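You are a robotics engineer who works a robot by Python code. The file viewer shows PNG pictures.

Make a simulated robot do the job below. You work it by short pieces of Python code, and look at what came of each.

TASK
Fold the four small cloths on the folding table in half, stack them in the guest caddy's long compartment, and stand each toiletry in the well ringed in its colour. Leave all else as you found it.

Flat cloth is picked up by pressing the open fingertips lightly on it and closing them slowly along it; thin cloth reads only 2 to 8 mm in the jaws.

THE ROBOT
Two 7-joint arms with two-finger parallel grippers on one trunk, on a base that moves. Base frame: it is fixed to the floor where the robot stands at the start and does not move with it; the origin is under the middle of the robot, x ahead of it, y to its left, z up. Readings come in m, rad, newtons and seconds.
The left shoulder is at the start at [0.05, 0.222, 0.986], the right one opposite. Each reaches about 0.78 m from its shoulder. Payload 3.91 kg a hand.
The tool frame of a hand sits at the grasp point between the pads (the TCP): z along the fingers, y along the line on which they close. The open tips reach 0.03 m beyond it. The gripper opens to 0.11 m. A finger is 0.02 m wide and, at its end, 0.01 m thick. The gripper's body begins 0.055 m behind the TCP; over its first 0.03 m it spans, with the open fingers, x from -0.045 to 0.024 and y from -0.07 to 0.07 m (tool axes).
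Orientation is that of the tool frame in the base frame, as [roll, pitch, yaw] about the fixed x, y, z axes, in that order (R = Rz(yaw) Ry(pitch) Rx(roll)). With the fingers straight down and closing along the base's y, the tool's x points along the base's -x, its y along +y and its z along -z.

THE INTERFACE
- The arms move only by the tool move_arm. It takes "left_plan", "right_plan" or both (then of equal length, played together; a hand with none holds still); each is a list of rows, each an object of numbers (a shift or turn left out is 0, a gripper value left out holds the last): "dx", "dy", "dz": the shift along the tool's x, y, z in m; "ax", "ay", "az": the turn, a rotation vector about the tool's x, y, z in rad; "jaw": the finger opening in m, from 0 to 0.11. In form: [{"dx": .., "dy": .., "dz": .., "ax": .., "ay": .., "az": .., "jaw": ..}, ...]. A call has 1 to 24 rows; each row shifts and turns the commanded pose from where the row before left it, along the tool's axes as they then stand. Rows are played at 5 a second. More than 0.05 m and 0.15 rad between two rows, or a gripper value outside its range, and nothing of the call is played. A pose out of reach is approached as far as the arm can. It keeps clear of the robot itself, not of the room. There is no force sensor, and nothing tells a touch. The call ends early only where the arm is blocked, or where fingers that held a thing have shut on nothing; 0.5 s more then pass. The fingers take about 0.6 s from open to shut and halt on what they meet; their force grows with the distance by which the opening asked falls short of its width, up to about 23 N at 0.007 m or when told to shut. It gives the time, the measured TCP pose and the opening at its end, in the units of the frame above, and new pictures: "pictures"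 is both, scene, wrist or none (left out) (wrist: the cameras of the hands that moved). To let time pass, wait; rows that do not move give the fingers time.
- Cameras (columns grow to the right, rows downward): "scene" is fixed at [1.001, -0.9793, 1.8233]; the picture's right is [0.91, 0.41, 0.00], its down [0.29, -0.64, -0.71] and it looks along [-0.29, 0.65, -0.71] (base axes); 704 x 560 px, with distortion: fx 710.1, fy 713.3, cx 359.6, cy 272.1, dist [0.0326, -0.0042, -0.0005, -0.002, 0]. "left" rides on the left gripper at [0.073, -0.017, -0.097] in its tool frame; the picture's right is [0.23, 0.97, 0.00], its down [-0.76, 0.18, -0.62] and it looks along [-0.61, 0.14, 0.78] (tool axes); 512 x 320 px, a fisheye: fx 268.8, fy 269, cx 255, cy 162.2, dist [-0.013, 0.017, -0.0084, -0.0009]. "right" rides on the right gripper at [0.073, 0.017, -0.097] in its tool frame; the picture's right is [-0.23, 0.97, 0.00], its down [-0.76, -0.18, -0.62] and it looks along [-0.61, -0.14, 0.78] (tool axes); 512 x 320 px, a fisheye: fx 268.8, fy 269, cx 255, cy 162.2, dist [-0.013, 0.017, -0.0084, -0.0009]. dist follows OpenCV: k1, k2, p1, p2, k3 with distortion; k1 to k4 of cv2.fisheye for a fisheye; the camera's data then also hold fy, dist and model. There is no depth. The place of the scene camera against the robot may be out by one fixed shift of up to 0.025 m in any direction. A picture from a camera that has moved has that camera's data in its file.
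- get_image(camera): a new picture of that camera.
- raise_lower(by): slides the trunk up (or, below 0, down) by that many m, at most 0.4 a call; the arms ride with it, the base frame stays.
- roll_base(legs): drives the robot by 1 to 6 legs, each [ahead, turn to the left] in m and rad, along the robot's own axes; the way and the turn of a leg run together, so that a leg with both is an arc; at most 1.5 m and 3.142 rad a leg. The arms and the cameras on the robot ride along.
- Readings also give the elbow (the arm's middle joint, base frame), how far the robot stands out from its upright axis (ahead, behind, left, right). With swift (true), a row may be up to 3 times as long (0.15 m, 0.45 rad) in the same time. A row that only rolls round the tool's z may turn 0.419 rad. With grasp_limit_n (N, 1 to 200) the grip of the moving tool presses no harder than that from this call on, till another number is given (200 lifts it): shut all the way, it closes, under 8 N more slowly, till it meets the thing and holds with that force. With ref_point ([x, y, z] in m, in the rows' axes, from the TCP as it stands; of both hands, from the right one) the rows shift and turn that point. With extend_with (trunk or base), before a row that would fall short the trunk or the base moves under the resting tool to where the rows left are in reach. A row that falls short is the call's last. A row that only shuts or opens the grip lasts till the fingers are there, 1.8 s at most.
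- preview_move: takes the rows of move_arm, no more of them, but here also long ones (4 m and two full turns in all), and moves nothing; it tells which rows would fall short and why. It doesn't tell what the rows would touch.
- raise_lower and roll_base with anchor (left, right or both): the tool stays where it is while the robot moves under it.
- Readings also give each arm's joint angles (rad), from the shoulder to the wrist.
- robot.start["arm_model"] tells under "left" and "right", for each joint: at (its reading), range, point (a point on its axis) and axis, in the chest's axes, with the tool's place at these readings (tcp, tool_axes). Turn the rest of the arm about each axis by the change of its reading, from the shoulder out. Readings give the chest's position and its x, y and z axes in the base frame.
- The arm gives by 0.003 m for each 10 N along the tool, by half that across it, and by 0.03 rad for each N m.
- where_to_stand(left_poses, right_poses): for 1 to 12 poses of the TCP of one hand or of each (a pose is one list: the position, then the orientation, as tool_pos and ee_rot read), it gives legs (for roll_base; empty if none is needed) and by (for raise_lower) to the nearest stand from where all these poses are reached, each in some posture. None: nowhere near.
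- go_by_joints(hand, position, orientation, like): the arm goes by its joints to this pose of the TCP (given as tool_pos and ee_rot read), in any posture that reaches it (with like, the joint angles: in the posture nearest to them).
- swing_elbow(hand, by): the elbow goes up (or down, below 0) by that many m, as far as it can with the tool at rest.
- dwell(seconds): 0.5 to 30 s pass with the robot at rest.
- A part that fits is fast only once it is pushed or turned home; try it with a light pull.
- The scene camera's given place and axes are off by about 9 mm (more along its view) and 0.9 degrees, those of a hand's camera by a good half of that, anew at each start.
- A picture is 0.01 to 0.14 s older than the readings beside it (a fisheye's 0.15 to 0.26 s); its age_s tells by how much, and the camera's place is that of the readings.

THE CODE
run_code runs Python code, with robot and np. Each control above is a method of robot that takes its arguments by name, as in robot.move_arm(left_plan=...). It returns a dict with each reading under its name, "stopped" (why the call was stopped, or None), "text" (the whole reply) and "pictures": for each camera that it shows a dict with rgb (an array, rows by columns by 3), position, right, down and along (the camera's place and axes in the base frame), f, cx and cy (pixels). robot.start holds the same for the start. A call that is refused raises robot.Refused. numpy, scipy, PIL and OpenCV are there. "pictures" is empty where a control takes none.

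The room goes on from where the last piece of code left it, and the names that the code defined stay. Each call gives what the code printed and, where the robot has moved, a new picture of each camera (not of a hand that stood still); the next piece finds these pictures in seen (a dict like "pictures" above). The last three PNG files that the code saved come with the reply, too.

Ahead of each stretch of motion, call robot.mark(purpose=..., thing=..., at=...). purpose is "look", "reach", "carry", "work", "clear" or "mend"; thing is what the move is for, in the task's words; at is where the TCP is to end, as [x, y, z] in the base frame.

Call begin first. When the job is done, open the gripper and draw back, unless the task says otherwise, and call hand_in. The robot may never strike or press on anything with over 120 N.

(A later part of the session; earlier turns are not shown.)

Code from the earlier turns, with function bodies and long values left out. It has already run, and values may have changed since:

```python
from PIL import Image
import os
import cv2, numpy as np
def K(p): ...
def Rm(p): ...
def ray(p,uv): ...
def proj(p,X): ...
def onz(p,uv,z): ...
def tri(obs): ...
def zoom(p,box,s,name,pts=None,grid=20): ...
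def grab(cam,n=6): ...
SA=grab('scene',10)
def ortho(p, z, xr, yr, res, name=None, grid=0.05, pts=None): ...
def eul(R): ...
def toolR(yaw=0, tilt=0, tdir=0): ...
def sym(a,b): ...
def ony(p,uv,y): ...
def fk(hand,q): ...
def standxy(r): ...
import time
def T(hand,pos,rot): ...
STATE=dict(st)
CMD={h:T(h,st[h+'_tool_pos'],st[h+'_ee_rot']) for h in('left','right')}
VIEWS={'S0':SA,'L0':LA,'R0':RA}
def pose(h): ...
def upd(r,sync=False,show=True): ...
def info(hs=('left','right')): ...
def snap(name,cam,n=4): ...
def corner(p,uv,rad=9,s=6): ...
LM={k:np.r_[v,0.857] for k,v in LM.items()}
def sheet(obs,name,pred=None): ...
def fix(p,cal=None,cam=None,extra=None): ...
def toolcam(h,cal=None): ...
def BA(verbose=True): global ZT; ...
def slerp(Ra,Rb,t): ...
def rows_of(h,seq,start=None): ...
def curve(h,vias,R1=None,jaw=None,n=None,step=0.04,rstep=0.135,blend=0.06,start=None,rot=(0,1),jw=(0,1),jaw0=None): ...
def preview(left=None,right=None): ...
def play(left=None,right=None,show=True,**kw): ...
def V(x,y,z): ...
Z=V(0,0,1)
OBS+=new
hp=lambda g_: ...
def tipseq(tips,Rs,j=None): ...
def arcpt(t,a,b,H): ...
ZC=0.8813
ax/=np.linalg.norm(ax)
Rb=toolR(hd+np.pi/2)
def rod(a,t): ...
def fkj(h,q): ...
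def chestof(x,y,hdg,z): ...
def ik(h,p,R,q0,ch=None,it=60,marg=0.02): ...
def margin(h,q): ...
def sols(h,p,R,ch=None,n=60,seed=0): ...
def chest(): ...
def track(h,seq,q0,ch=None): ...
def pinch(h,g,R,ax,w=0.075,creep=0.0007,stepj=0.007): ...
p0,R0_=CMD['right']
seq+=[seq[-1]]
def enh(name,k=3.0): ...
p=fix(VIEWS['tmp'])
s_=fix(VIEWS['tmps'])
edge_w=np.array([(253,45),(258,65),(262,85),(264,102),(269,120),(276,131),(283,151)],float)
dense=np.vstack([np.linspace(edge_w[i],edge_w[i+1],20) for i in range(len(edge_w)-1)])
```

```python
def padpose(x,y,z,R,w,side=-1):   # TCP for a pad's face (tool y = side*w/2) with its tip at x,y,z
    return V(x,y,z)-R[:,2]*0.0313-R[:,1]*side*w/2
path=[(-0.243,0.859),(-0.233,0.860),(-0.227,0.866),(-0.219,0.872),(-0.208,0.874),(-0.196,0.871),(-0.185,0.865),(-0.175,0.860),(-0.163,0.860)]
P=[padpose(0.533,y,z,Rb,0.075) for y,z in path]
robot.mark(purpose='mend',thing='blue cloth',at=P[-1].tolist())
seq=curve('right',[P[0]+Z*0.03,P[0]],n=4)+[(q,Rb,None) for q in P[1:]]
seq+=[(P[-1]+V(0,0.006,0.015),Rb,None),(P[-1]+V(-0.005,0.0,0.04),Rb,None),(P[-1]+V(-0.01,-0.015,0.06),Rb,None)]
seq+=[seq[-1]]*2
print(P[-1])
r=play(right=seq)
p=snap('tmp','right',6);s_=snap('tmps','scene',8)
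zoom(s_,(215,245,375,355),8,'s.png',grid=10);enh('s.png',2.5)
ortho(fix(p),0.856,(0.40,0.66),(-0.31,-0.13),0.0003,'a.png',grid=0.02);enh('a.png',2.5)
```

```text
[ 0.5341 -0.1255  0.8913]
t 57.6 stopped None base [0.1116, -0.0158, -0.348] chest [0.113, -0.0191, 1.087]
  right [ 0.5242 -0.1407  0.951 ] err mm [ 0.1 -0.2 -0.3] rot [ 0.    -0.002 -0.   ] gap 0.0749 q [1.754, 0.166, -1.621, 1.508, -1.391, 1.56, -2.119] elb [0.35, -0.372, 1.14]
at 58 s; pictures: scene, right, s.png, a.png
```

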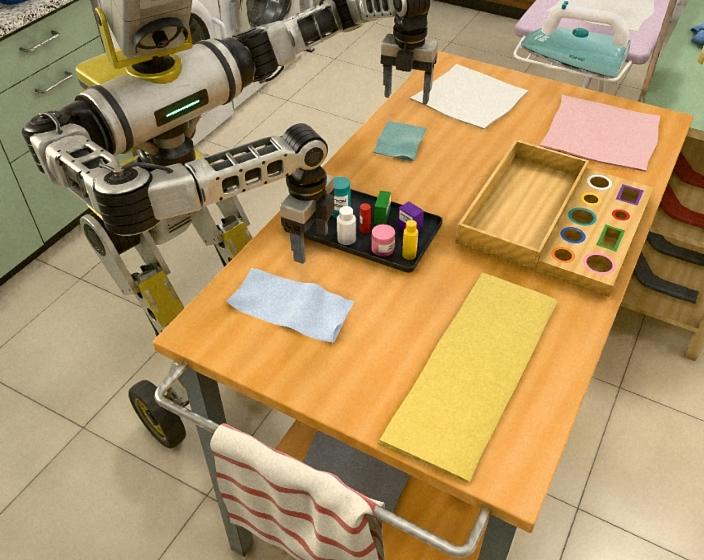

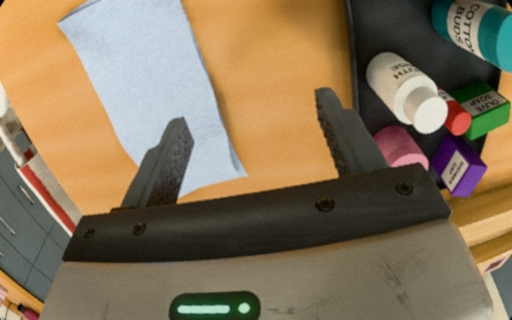

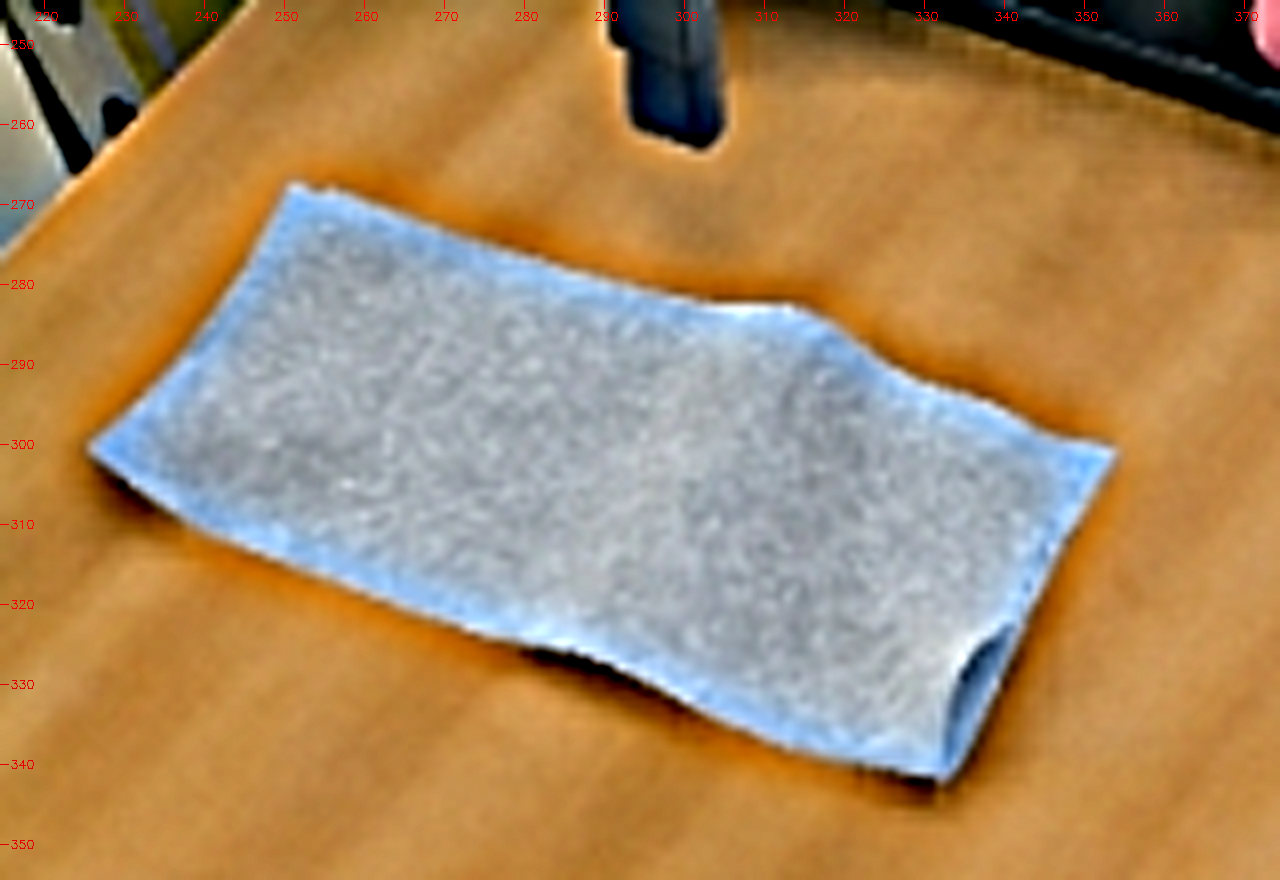

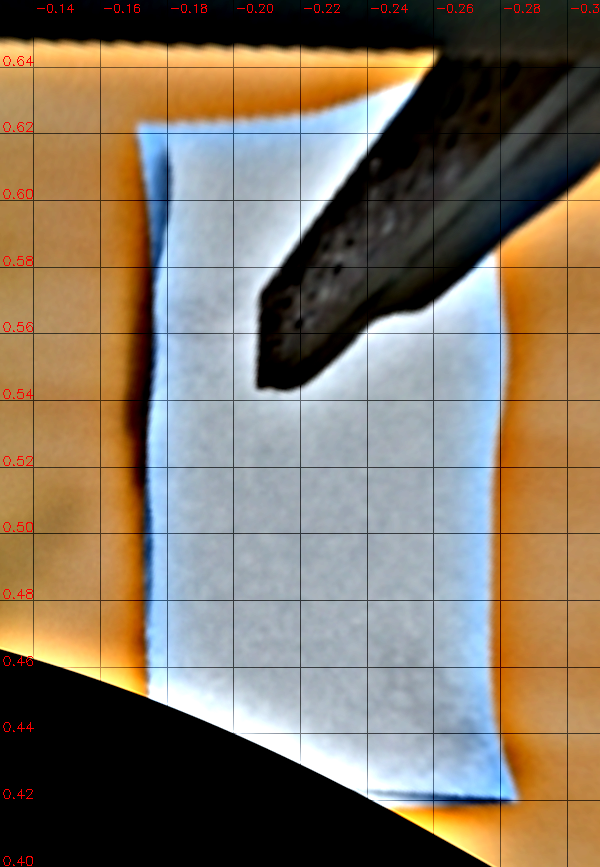

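```python
VIEWS['R4']=VIEWS['tmp']
S=fix(SA)
ortho(S,0.85,(0.30,1.18),(-0.46,0.86),0.001,'o.png')
E=onz(S,[(153.5,342),(435.5,50.5),(691,116),(533,525)],0.85);print(E)
def side_stand(ys,d=0.235,z=1.086):
    e=E[1]-E[0];e[2]=0;e/=np.linalg.norm(e);n=V(e[1],-e[0],0);h=np.arctan2(-e[1],-e[0])
    b=E[0]+e*((ys+0.068-E[0][1])/e[1])-n*d
    return chestof(b[0],b[1],h,z)
def foldseq(A,B,L,yawsign,lean=0.45,n=8):
    ax=A-B;ax[2]=0;ax/=np.linalg.norm(ax);hd=np.arctan2(ax[1],ax[0]);yaw=hd+yawsign*np.pi/2
    t0=A-ax*0.04;t0[2]=0.851;t1=B+ax*0.065;t1[2]=0.867;tt=np.linspace(0,1,n)
    return tipseq([arcpt(t,t0,t1,0.07) for t in tt],[toolR(yaw,lean*t,hd) for t in tt])
def best(h,seq,ch,n=24,minel=1.0):
    out=[]
    for q,el in sols(h,seq[0][0],seq[0][1],ch,n=n):
        tr=track(h,seq,q,ch)
        if max(t[1] for t in tr)<1e-3 and min(t[2][2] for t in tr)>minel:
            out.append((min(margin(h,t[0]).min() for t in tr),q,tr[-1][0],el))
    out.sort(key=lambda o:-o[0]);return out
mid=lambda a,b:(LM[a]+LM[b])/2
W={'near':mid('w1','w2'),'far':mid('w3','w4'),'right':mid('w1','w4'),'left':mid('w2','w3')};opp={'near':'far','far':'near','right':'left','left':'right'}
for ys in (0.22,0.56):
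    ch=side_stand(ys);print('stand',ch[0],'shoulder',ch[0]+ch[1]@V(0.05,0.222,0))
    for k in W:
        b=best('left',foldseq(W[k].copy(),W[opp[k]].copy(),0.22,1),ch)
        print(ys,k,len(b),[(round(x[0],2),x[1].round(2),x[2].round(2),x[3].round(2)) for x in b[:1]])
```

```text
[[ 0.3501 -0.4072  0.85  ]
 [ 0.4393  0.7781  0.85  ]
 [ 1.1231  0.7269  0.85  ]
 [ 1.04   -0.4586  0.85  ]]
stand [0.1681 0.3056 1.086 ] shoulder [0.3857 0.2391 1.086 ]
0.22 near 3 [(np.float64(0.27), array([ 1.91,  2.02,  1.19,  1.76,  1.7 ,  1.67, -0.77]), array([ 2.03,  1.74,  1.09,  1.38,  1.2 ,  1.53, -0.12]), array([0.66, 0.36, 1.04]))]
0.22 far 5 [(np.float64(0.31), array([ 1.16,  1.8 ,  2.11,  1.57, -1.66, -1.43, -0.36]), array([ 1.19,  2.24,  2.14,  1.77, -1.49, -1.63, -0.97]), array([0.68, 0.3 , 1.11]))]
0.22 right 12 [(np.float64(0.13), array([0.9 , 1.69, 2.34, 1.99, 1.55, 1.45, 0.9 ]), array([1.35, 2.44, 2.26, 0.8 , 1.  , 1.77, 1.44]), array([0.68, 0.26, 1.11]))]
0.22 left 2 [(np.float64(0.02), array([ 1.06,  2.23,  2.48,  1.33, -2.01, -1.2 ,  1.22]), array([ 0.56,  1.33,  2.55,  2.26, -1.14, -1.37,  0.86]), array([0.63, 0.4 , 1.17]))]
stand [0.1937 0.6456 1.086 ] shoulder [0.4113 0.5791 1.086 ]
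0.56 near 0 []
0.56 far 0 []
0.56 right 0 []
0.56 left 0 []
at 58 s; pictures: o.png
```

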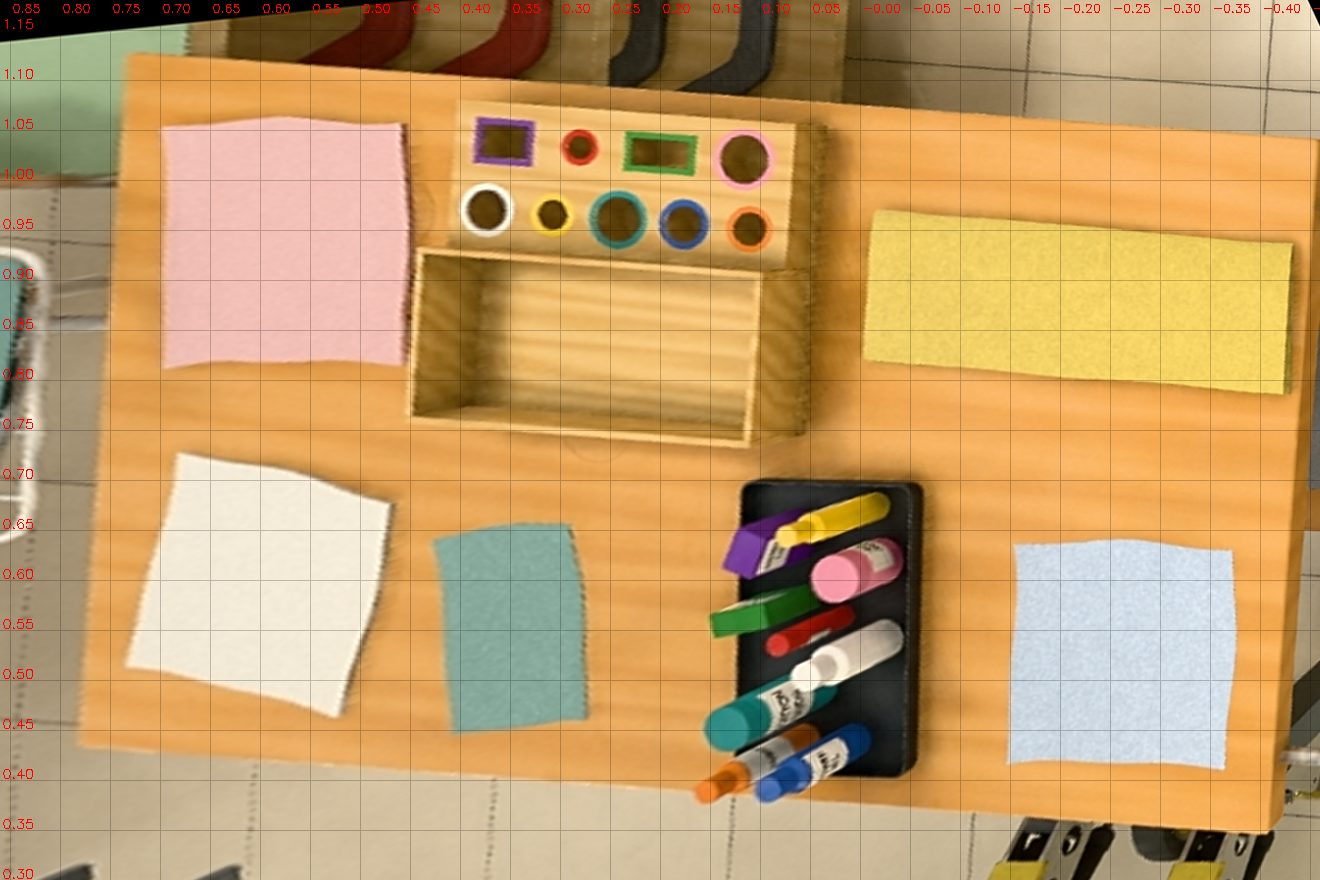

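```python
zoom(VIEWS['L1'],(0,0,110,155),7,'a.png',grid=10);zoom(VIEWS['R1'],(405,60,512,215),7,'b.png',grid=10)
Image.fromarray(np.hstack([np.array(Image.open('a.png')),np.array(Image.open('b.png'))])).save('ab.png');os.remove('a.png');os.remove('b.png')
# heights from the scene camera: foot centre on the tray (z=0.854), top centre straight above
def height(foot,top,z0=0.854):
    F=onz(S,foot,z0)[0];hs=np.linspace(0.02,0.12,201);e=[np.linalg.norm(proj(S,F+Z*h_)[0]-top) for h_ in hs];return F,hs[np.argmin(e)],min(e)
for nm,f_,t_ in [('orange',(320,201.5),(318.3,170.7)),('blue',(308.5,215.3),(306.3,186.3)),('teal',(340,212),(339.3,182.6)),('white',(346.3,238.3),(345.5,210.2)),('red',(364.5,229),(364.8,206.3)),('pink',(382.3,247.7),(383,231.5)),('yellow',(408.7,254.3),(411,223))]:
    print(nm,height(f_,t_))
```

```text
orange (array([0.4437, 0.0532, 0.854 ]), np.float64(0.081), np.float64(0.19571855327341767))
blue (array([0.4422, 0.0031, 0.854 ]), np.float64(0.076), np.float64(0.30327511502523613))
teal (array([0.4973, 0.04  , 0.854 ]), np.float64(0.077), np.float64(0.009670687163651031))
white (array([ 0.544 , -0.0283,  0.854 ]), np.float64(0.0735), np.float64(0.34791009992048655))
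red (array([0.5658, 0.0126, 0.854 ]), np.float64(0.06), np.float64(0.14925528054660364))
pink (array([ 0.6209, -0.0235,  0.854 ]), np.float64(0.043), np.float64(0.17491597897116315))
yellow (array([ 0.6756, -0.0193,  0.854 ]), np.float64(0.081), np.float64(0.16150948643516982))
at 58 s; pictures: ab.png
```

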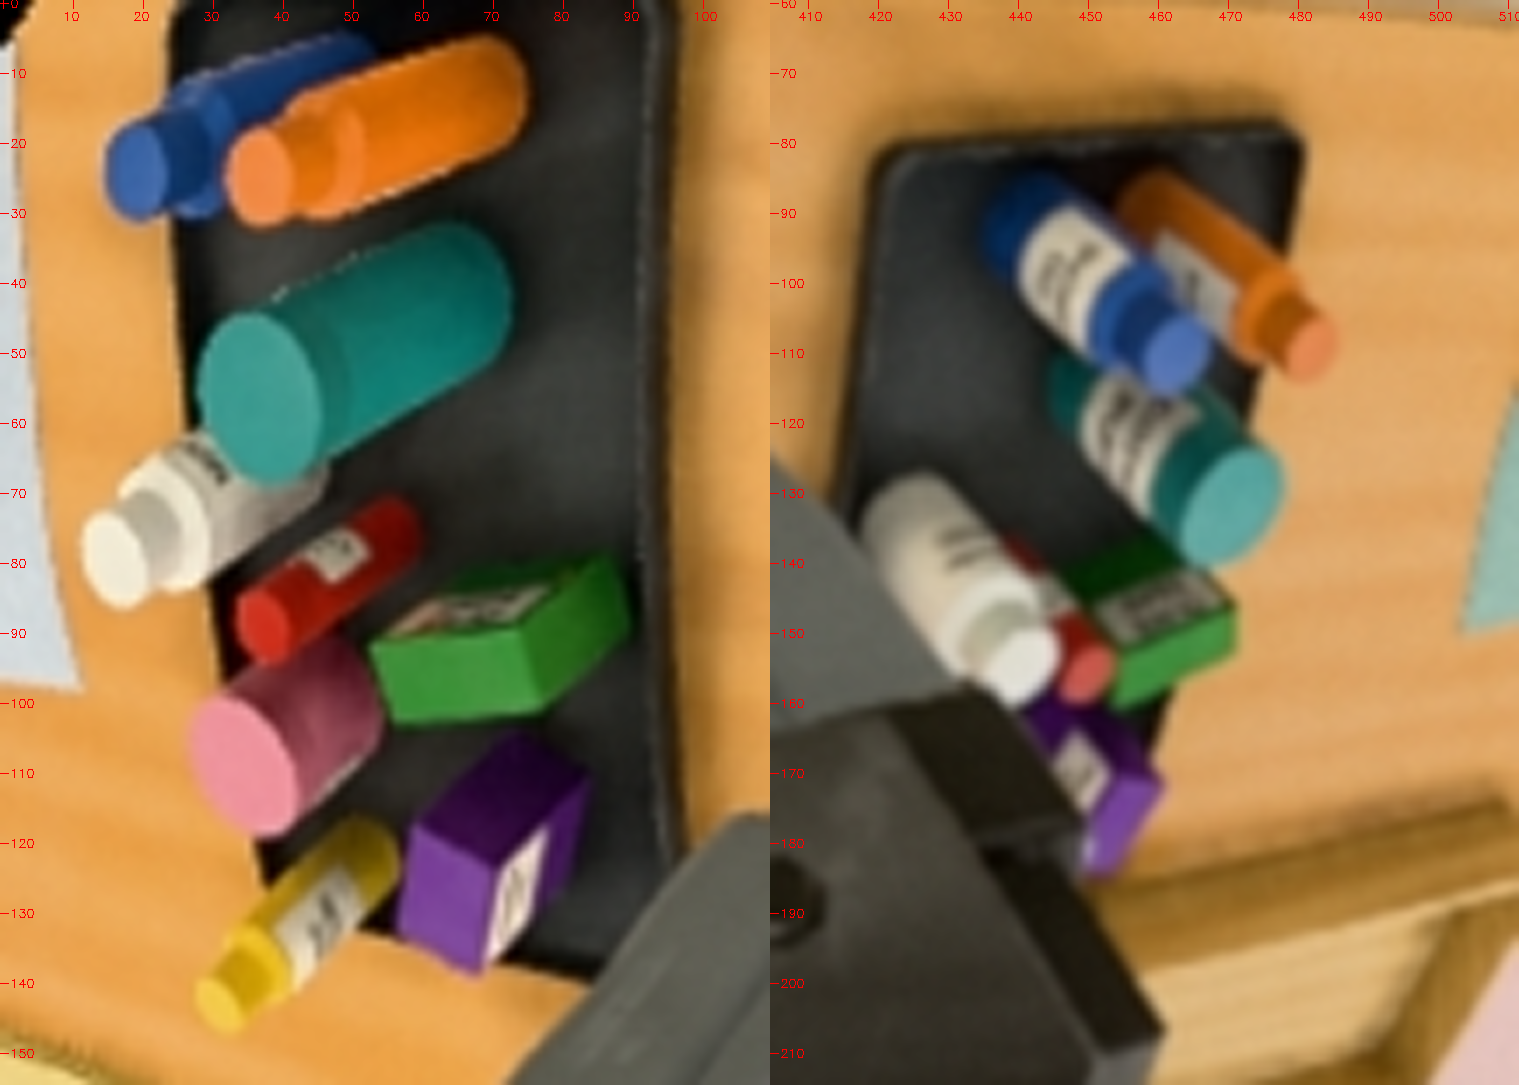

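```python
robot.mark(purpose='reach',thing='white cloth',at=[0.612,0.67,0.881])
def roll(legs):
    c0,C0=chest();rel={h:(C0.T@(CMD[h][0]-c0),C0.T@CMD[h][1]) for h in CMD}
    r=upd(robot.roll_base(legs=[[float(a),float(b)] for a,b in legs]),show=False)
    c,C=chest()
    for h in CMD: CMD[h]=(c+C@rel[h][0],C@rel[h][1])
    info();return r
def heading(): C=chest()[1];return np.arctan2(C[1,0],C[0,0])
r=roll([[0,np.radians(-96.3)-heading()]]);print(r['text'][-330:])
s_=snap('tmps','scene');zoom(s_,(60,0,360,420),3,'s.png');snap('L5','left');snap('R5','right');
```

```text
t 61.3 stopped None base [0.1155, -0.0206, -1.673] chest [0.1131, -0.0192, 1.087]
  left [ 0.5335 -0.3451  1.0131] err mm [-0.8 -0.1 -0.3] rot [-0.001  0.005 -0.   ] gap 0.0752 q [-1.136, 1.433, 1.597, 2.016, 1.726, -2.004, -0.778] elb [0.627, -0.101, 1.078]
  right [ 0.0947 -0.4481  0.9512] err mm [ 0.1 -0.6 -0.2] rot [-0.002 -0.001 -0.   ] gap 0.0749 q [1.754, 0.164, -1.621, 1.506, -1.391, 1.56, -2.121] elb [-0.171, -0.335, 1.14]
621, 1.506, -1.391, 1.56, -2.121]
right_elbow: [-0.171, -0.335, 1.14]
trunk travel left (down, up): [-0.329, 0.153]
robot x, y, heading: [0.1155, -0.0206, -1.673]
stands out: [0.48, 0.29, 0.58, 0.31]
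chest position: [0.1131, -0.0192, 1.087]
chest axes: [[-0.0998, -0.995, 0.0001], [0.995, -0.0998, -0.0002], [0.0002, 0.0001, 1.0]]
at 61 s; pictures: scene, right, left, s.png
```

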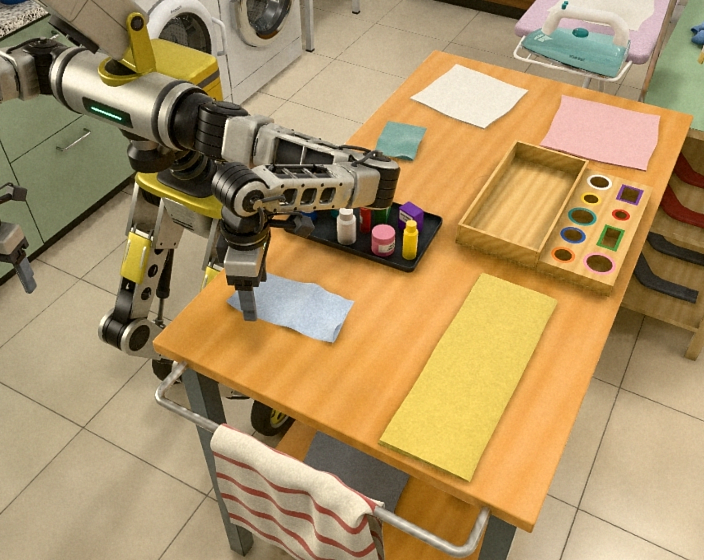

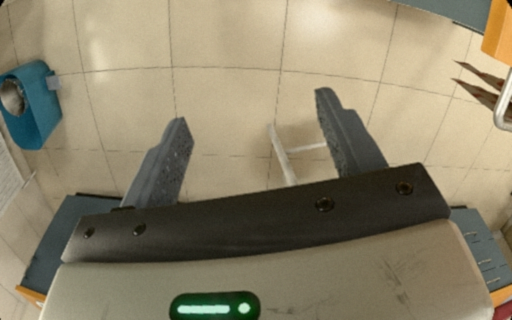

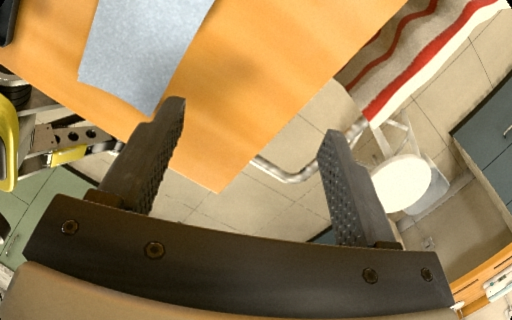

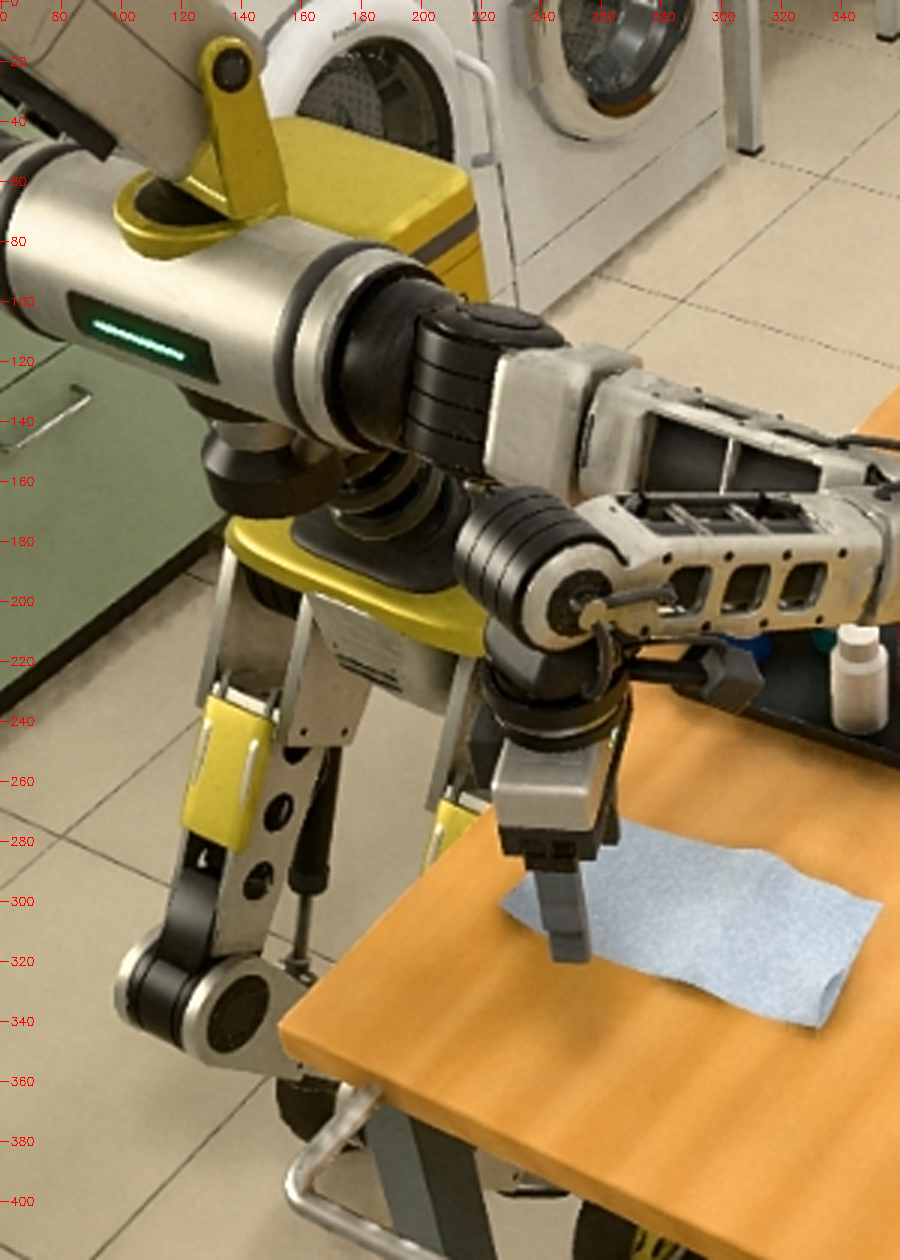

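```python
c,C=chest();p=fix(VIEWS['L5']);s_=fix(VIEWS['tmps'])
zoom(VIEWS['L5'],(0,30,170,230),5,'l.png')
for z in (0.84,0.87,0.90): print(z,(onz(p,[(2,97),(14,108),(19,130),(17,170),(12,188)],z)-c)@C)
for z in (0.84,0.87,0.90): print('scene',z,(onz(s_,[(134.5,180),(200,216)],z)-c)@C)
print('knee',[(onz(s_,[(98,328),(140,340)],z)-c)@C for z in (0.40,0.45)])
print('edge',(onz(p,[(3,67),(90,122),(219,193)],0.85)-c)@C, onz(p,[(3,67),(90,122),(219,193)],0.85))
print('cam',proj(s_,p['position']),proj(s_,pose('left')[0]+pose('left')[1]@V(0.1,-0.022,-0.13)))
```

```text
0.84 [[-0.0081  0.1945 -0.247 ]
 [ 0.0224  0.1907 -0.247 ]
 [ 0.038   0.1526 -0.247 ]
 [ 0.0369  0.0416 -0.247 ]
 [ 0.0207 -0.0376 -0.247 ]]
0.87 [[ 0.0198  0.2303 -0.217 ]
 [ 0.0468  0.227  -0.217 ]
 [ 0.0606  0.1932 -0.217 ]
 [ 0.0596  0.0948 -0.217 ]
 [ 0.0453  0.0245 -0.217 ]]
0.9 [[ 0.0476  0.2662 -0.187 ]
 [ 0.0712  0.2632 -0.187 ]
 [ 0.0833  0.2338 -0.187 ]
 [ 0.0824  0.148  -0.187 ]
 [ 0.0699  0.0867 -0.187 ]]
scene 0.84 [[ 0.0263 -0.0826 -0.247 ]
 [ 0.0489  0.12   -0.247 ]]
scene 0.87 [[ 0.0521 -0.0499 -0.217 ]
 [ 0.0741  0.1465 -0.217 ]]
scene 0.9 [[ 0.078  -0.0172 -0.187 ]
 [ 0.0993  0.1731 -0.187 ]]
knee [array([[ 0.1629, -0.2113, -0.6871],
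       [ 0.1388, -0.0897, -0.687 ]]), array([[ 0.1878, -0.1691, -0.6371],
       [ 0.1646, -0.0519, -0.637 ]])]
edge [[-0.0037  0.2585 -0.237 ]
 [ 0.1627  0.2657 -0.237 ]
 [ 0.3596  0.2746 -0.237 ]] [[ 0.3706 -0.0413  0.85  ]
 [ 0.3611 -0.2076  0.85  ]
 [ 0.3504 -0.4044  0.85  ]]
cam [[297.2462 238.1977]] [[314.9678 216.2819]]
at 61 s; pictures: l.png
```

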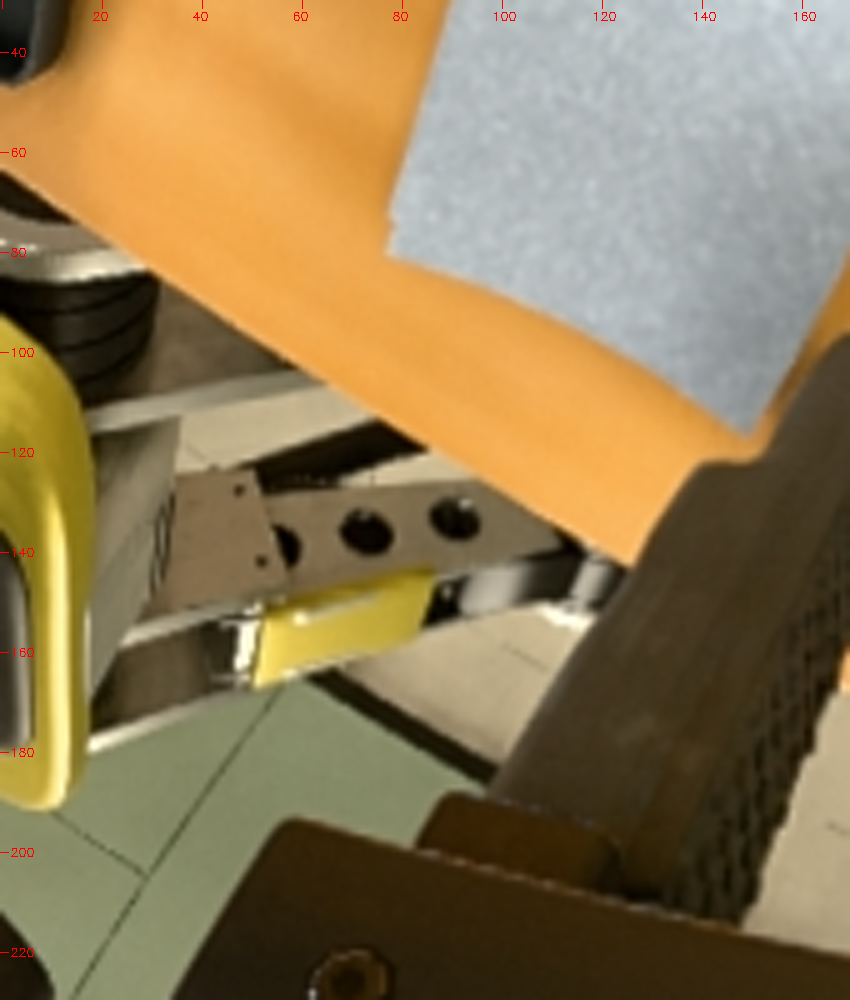

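```python
zoom(VIEWS['L1'],(380,90,512,300),5,'a.png',grid=10);zoom(SA,(500,0,704,210),5,'b.png',grid=10)
Image.fromarray(np.hstack([np.array(Image.open('a.png')),np.array(Image.open('b.png'))])).save('ab.png');os.remove('a.png');os.remove('b.png')
for z in (0.7,0.75,0.8,0.85,0.9):
    X=onz(S,[(522,41),(522,24),(515,52),(560,8)],z);print(z,X[:,:2].round(2).tolist(),proj(fix(VIEWS['L1']),X).round(0).tolist())
```

```text
0.7 [[0.59, 1.23], [0.56, 1.34], [0.59, 1.15], [0.64, 1.51]] [[486.0, 157.0], [505.0, 157.0], [475.0, 152.0], [510.0, 181.0]]
0.75 [[0.61, 1.13], [0.58, 1.24], [0.61, 1.05], [0.66, 1.4]] [[477.0, 165.0], [497.0, 164.0], [464.0, 160.0], [503.0, 189.0]]
0.8 [[0.63, 1.03], [0.6, 1.14], [0.62, 0.96], [0.68, 1.29]] [[464.0, 175.0], [488.0, 173.0], [450.0, 170.0], [495.0, 198.0]]
0.85 [[0.64, 0.93], [0.62, 1.03], [0.64, 0.86], [0.69, 1.18]] [[449.0, 187.0], [475.0, 184.0], [432.0, 182.0], [484.0, 208.0]]
0.9 [[0.66, 0.83], [0.64, 0.93], [0.66, 0.77], [0.71, 1.07]] [[428.0, 201.0], [458.0, 198.0], [408.0, 198.0], [470.0, 221.0]]
at 61 s; pictures: ab.png
```

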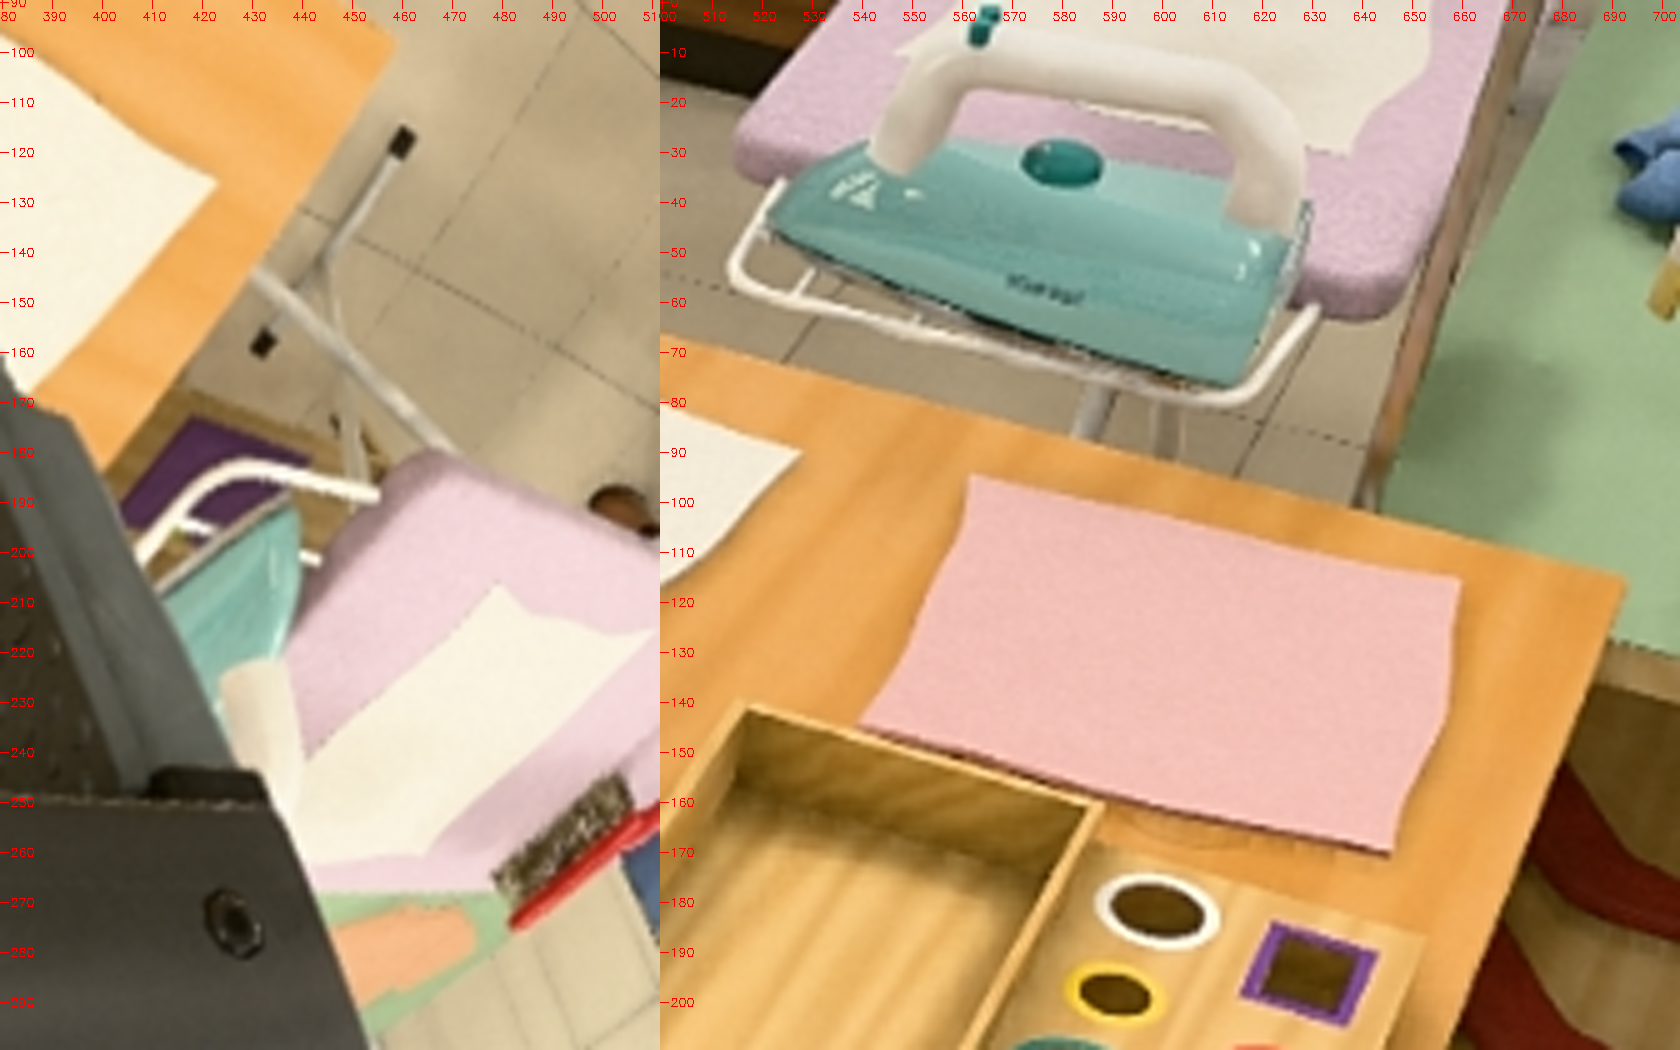

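```python
ql=np.array(STATE['left_joint angles'])
for hdg in (-42,-50):
  ch=chestof(0.184,0.628,np.radians(hdg),1.087)
  pp,RR,_,_=fkj('left',ql);st0=(ch[0]+ch[1]@pp,ch[1]@RR)
  for k in ('left','right'):
    ys=-1 if k=='left' else 1
    fs=foldseq(W[k].copy(),W[opp[k]].copy(),0.22,ys)
    ap=curve('left',[fs[0][0]+Z*0.08,fs[0][0]],fs[0][1],start=st0)
    tr=track('left',ap+fs,ql,ch)
    print(hdg,k,'err',max(t[1] for t in tr).round(4))
    for i in (len(ap)-1,len(ap)+4,-1): print('   ',tr[i][0].round(2),tr[i][2].round(2))
```

```text
-42 left err 0.0031
    [-1.13  1.63  1.05  2.36  1.53 -1.5   1.34] [0.59 0.96 1.09]
    [-1.05  2.17  1.18  2.18  1.85 -1.71  1.63] [0.65 0.83 1.17]
    [-1.13  2.55  0.98  1.99  1.86 -1.57  1.72] [0.65 0.72 1.19]
-42 right err 0.0001
    [-1.13  2.27  1.    2.16  1.68 -1.23  1.69] [0.66 0.79 1.16]
    [-0.88  1.71  1.08  2.33  1.81 -1.39  1.38] [0.6  0.94 1.12]
    [-0.97  1.29  0.96  2.36  1.67 -1.28  1.03] [0.53 1.01 1.04]
-50 left err 0.001
    [-1.13  1.33  1.11  2.45  1.48 -1.63  1.3 ] [0.58 0.96 1.06]
    [-1.06  1.93  1.22  2.3   1.83 -1.81  1.7 ] [0.67 0.82 1.14]
    [-1.13  2.33  0.97  2.11  1.81 -1.63  1.81] [0.67 0.71 1.17]
-50 right err 0.0
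    [-1.13  2.02  1.01  2.29  1.61 -1.33  1.75] [0.67 0.8  1.14]
    [-0.87  1.43  1.16  2.43  1.77 -1.57  1.4 ] [0.61 0.93 1.07]
    [-0.93  0.97  1.07  2.42  1.63 -1.49  0.98] [0.51 0.99 0.99]
at 61 s; pictures: none, as the robot has not moved
```

```python
r=roll([[-0.65,-0.02],[0,np.radians(-42)-heading()+0.02]])
s_=snap('tmps','scene');p=snap('L6','left')
```

```text
t 68.2 stopped stopped in leg 1: the robot was blocked (the scanner: something stands in the base's way); the commanded pose is now the measured one base [0.1578, 0.3623, -1.686] chest [0.154, 0.3615, 1.087]
  left [0.569  0.0287 1.0131] err mm [-0.8 -0.2 -0.3] rot [-0.002  0.005 -0.   ] gap 0.0752 q [-1.136, 1.433, 1.597, 2.016, 1.728, -2.004, -0.78] elb [0.667, 0.271, 1.079]
  right [ 0.1285 -0.067   0.9511] err mm [-0.  -0.6 -0.3] rot [-0.002  0.    -0.001] gap 0.0749 q [1.754, 0.164, -1.621, 1.506, -1.391, 1.56, -2.119] elb [-0.1349, 0.051, 1.14]
at 68 s; pictures: scene, right, left
```

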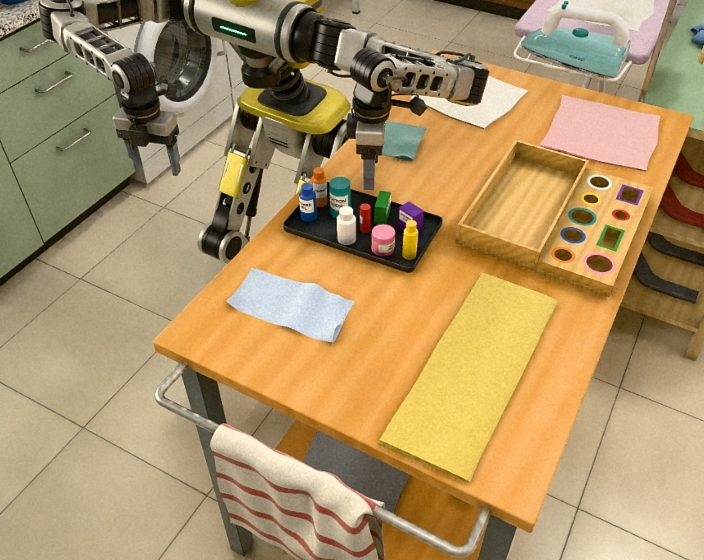

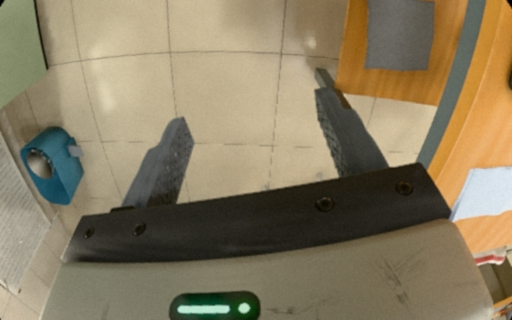

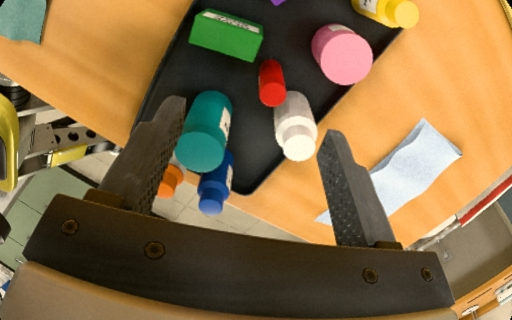

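```python
VIEWS['L6']=p;VIEWS['S6']=s_
for h in CMD: CMD[h]=pose(h)
r=roll([[0,np.radians(-91.2)-heading()],[-0.24,0],[0,np.radians(-42+91.2)]])
s_=snap('tmps','scene');p=snap('L7','left')
```

```text
t 73.0 stopped None base [0.1595, 0.6018, -0.743] chest [0.1596, 0.6013, 1.087]
  left [0.6725 0.7435 1.0129] err mm [ 0.2  0.5 -0.2] rot [0.    0.001 0.   ] gap 0.0752 q [-1.133, 1.431, 1.593, 2.016, 1.726, -2.004, -0.78] elb [0.533, 0.964, 1.078]
  right [0.4921 0.33   0.9511] err mm [-0.   0.2  0. ] rot [ 0.001 -0.     0.   ] gap 0.0749 q [1.754, 0.164, -1.621, 1.506, -1.391, 1.562, -2.119] elb [0.242, 0.185, 1.14]
at 73 s; pictures: scene, right, left
```

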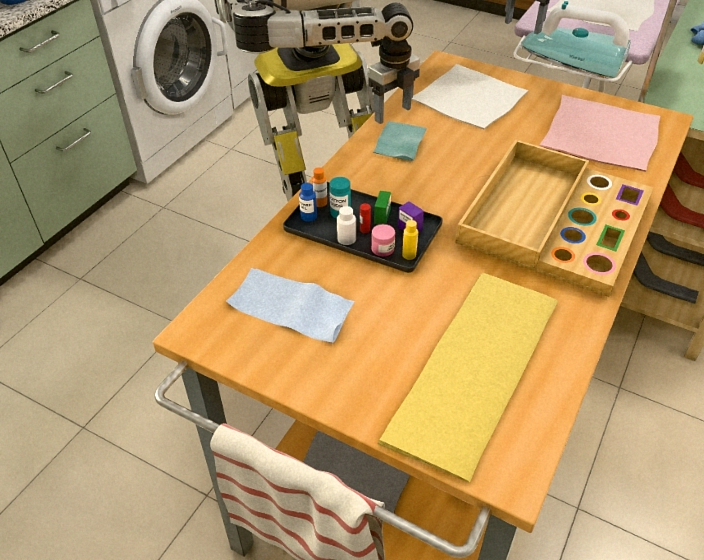

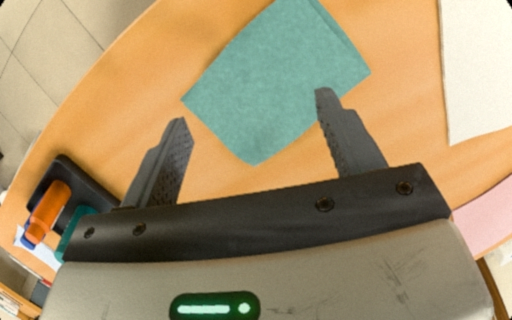

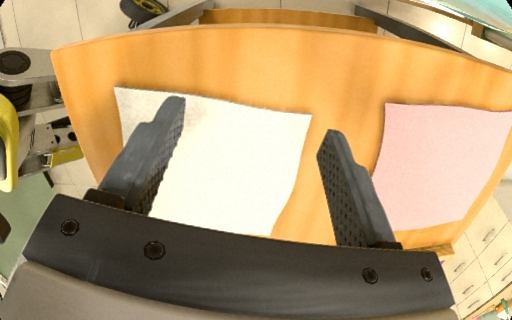

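```python
def addobs(v,ks,sig=0.5,maxd=4):
    new=[]
    for k in ks.split():
        g_=proj(fix(VIEWS[v]),LM[k])[0];c_=corner(VIEWS[v],g_)
        if c_ is not None and np.linalg.norm(c_-g_)<maxd: new.append((v,k,c_,sig));print(v,k,(c_-g_).round(1))
        else: print(v,k,'skip',g_,c_)
    OBS.extend(new);return new
new=addobs('L7','w2 w3 p1 p2 p4');s=BA()
A=mid('w1','w4');B=mid('w2','w3')
ax=A-B;ax[2]=0;print(np.linalg.norm(ax));ax/=np.linalg.norm(ax);hd=np.arctan2(ax[1],ax[0]);print(np.degrees(hd))
Rw=toolR(hd+np.pi/2)
g=A+ax*(0.005+0.002-0.0375);g[2]=ZC-0.002;print(g)
seqA=curve('left',[g+Z*0.10+V(0.01,0.03,0),g+Z*0.03],Rw,jaw=0.075,rot=(0,0.9));seqA+=[seqA[-1]]
fs=foldseq(A.copy(),B.copy(),0.22,1)
preview(seqA+fs)
robot.mark(purpose='reach',thing='white cloth',at=g.tolist())
```

```text
L7 w2 skip [113.6084  81.6959] [112.7105  85.9527]
L7 w3 skip [312.2312 109.5908] [311.7105 114.0032]
L7 p1 skip [351.9432 233.5536] [345.3736 241.1244]
L7 p2 [-0.6  0.9]
L7 p4 [-0.5  0.8]
scene [ 0.004   0.008   0.0006 -0.0014 -0.0031 -0.0043]
left [ 0.0023 -0.002   0.0047 -0.0013 -0.0129 -0.0109]
right [ 0.0032  0.0051 -0.0047 -0.0012  0.0028 -0.0039]
zt 0.8495566827878073 +- 0.0006057618040904199 w 0.009360499386185736 tz 0.02872163230069916 rms 0.5733349821996049 sd left [0.0004 0.0007 0.0007 0.0022 0.0022 0.002 ]
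[('L3', 't1', array([-1.1, -0.1])), ('left', 'tips', array([ 0.7, -0.4, -0. ,  0.8, -0. , -0.3, -0.2, -0.3])), ('right', 'tips', array([-0.1,  0.1, -0. ,  0.3,  0.4,  0.5, -0.2, -1. ]))]
0.2207991933246357
-103.30248710022522
[0.5777 0.5222 0.8793]
preview: every row is in reach
at 73 s; pictures: scene
```

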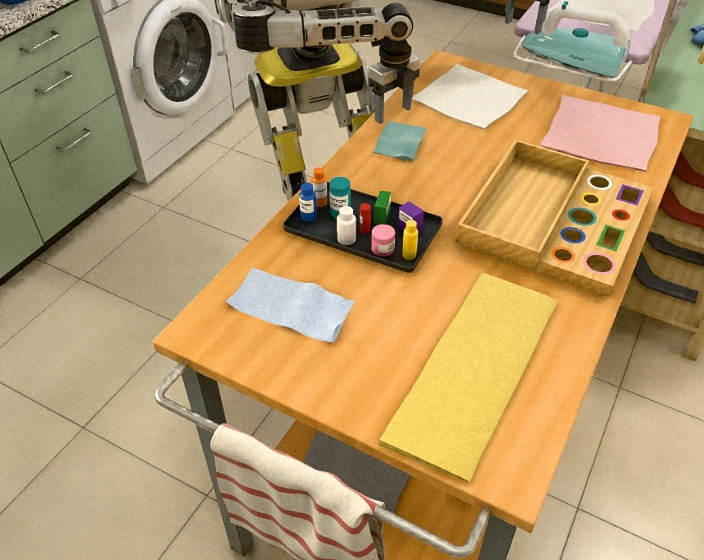

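```python
r=play(seqA)
p=snap('L8','left');ortho(fix(p),0.852,(0.44,0.76),(0.42,0.76),0.0004,'a.png',grid=0.02,pts=[LM[k] for k in('w1','w2','w3','w4')]+[g+ax*0.0375,g-ax*0.0375]);
```

```text
t 76.2 stopped None base [0.1595, 0.6018, -0.743] chest [0.1596, 0.6014, 1.0864]
  left [0.5776 0.5227 0.9087] err mm [-0.1  0.5 -0.6] rot [ 0.001 -0.003 -0.   ] gap 0.0752 q [-0.876, 2.239, 0.794, 2.161, 1.817, -1.194, 1.557] elb [0.616, 0.79, 1.201]
at 76 s; pictures: scene, left, a.png
```

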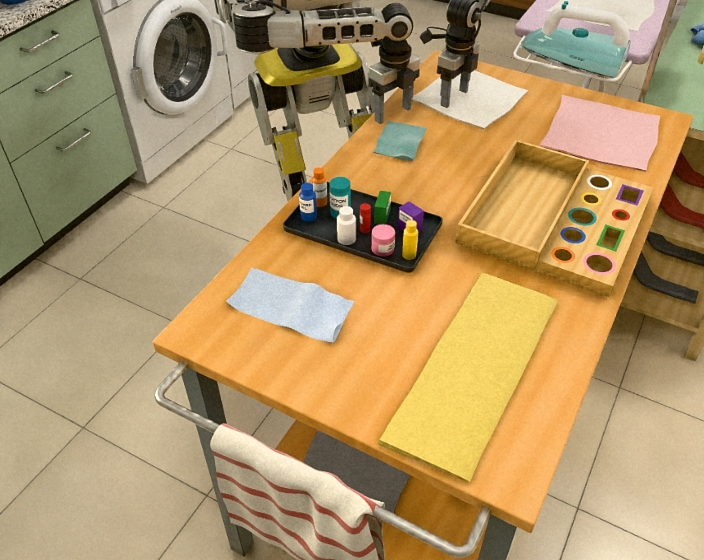

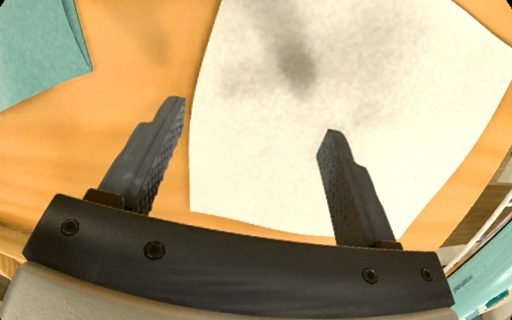

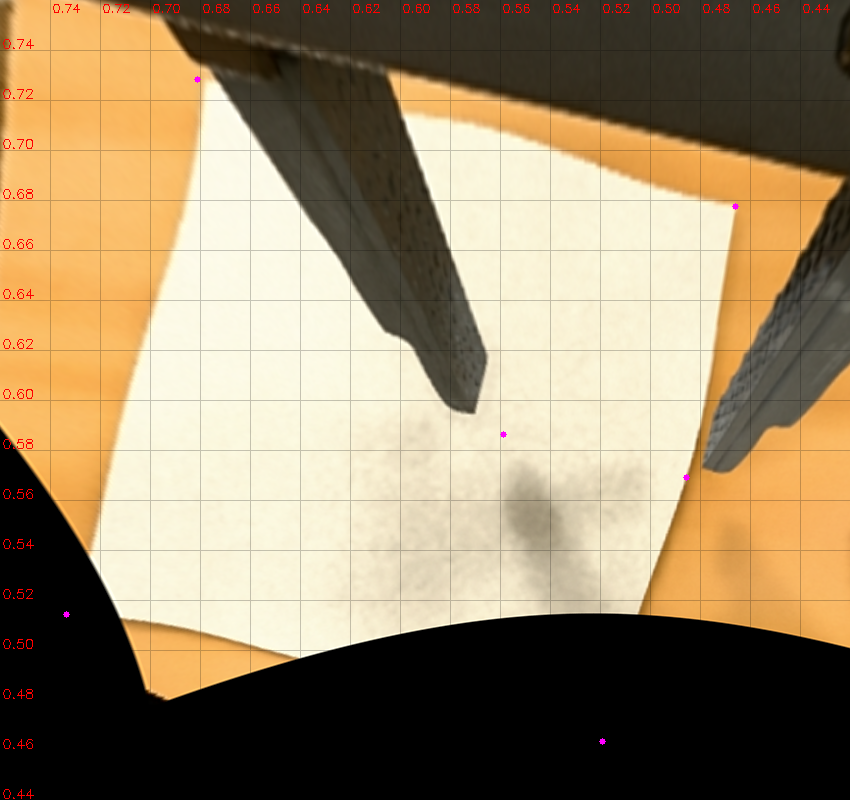

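```python
def pinch(h,g,R,ax,w=0.075,creep=0.0012,stepj=0.006):
    js=list(np.arange(w-stepj,0.011,-stepj))+[0.0]
    seq=[(g-ax*creep*(i+1),R,j) for i,j in enumerate(js)]
    return seq+[(seq[-1][0],R,0.0)]
g=g+ax*0.002
r=play([(g+Z*d,Rw,None) for d in (0.013,0.004,0)])
press=pose('left')[0][2]-g[2];print('press',press)
if 0.001<press<0.005:
    robot.mark(purpose='work',thing='white cloth',at=[0.608,0.645,0.894])
    r=play(pinch('left',g,Rw,ax))
p=snap('tmp','left');zoom(p,(0,0,512,320),3,'l.png')
zoom(snap('tmps','scene'),(390,30,550,150),7,'s.png')
```

```text
t 77.1 stopped None base [0.1594, 0.6018, -0.743] chest [0.1589, 0.6014, 1.0862]
  left [0.5772 0.5203 0.8829] err mm [0.  0.  3.6] rot [ 0.005 -0.006 -0.   ] gap 0.0756 q [-0.918, 2.283, 0.737, 2.152, 1.766, -1.11, 1.581] elb [0.619, 0.775, 1.199]
press 0.0036000000000000476
t 79.9 stopped None base [0.1595, 0.6017, -0.743] chest [0.159, 0.6011, 1.0861]
  left [0.5801 0.5313 0.883 ] err mm [-0.1 -1.8  3.7] rot [-0.007 -0.006 -0.003] gap 0.0087 q [-0.89, 2.231, 0.71, 2.18, 1.747, -1.112, 1.56] elb [0.617, 0.791, 1.196]
at 80 s; pictures: scene, left, l.png, s.png
```

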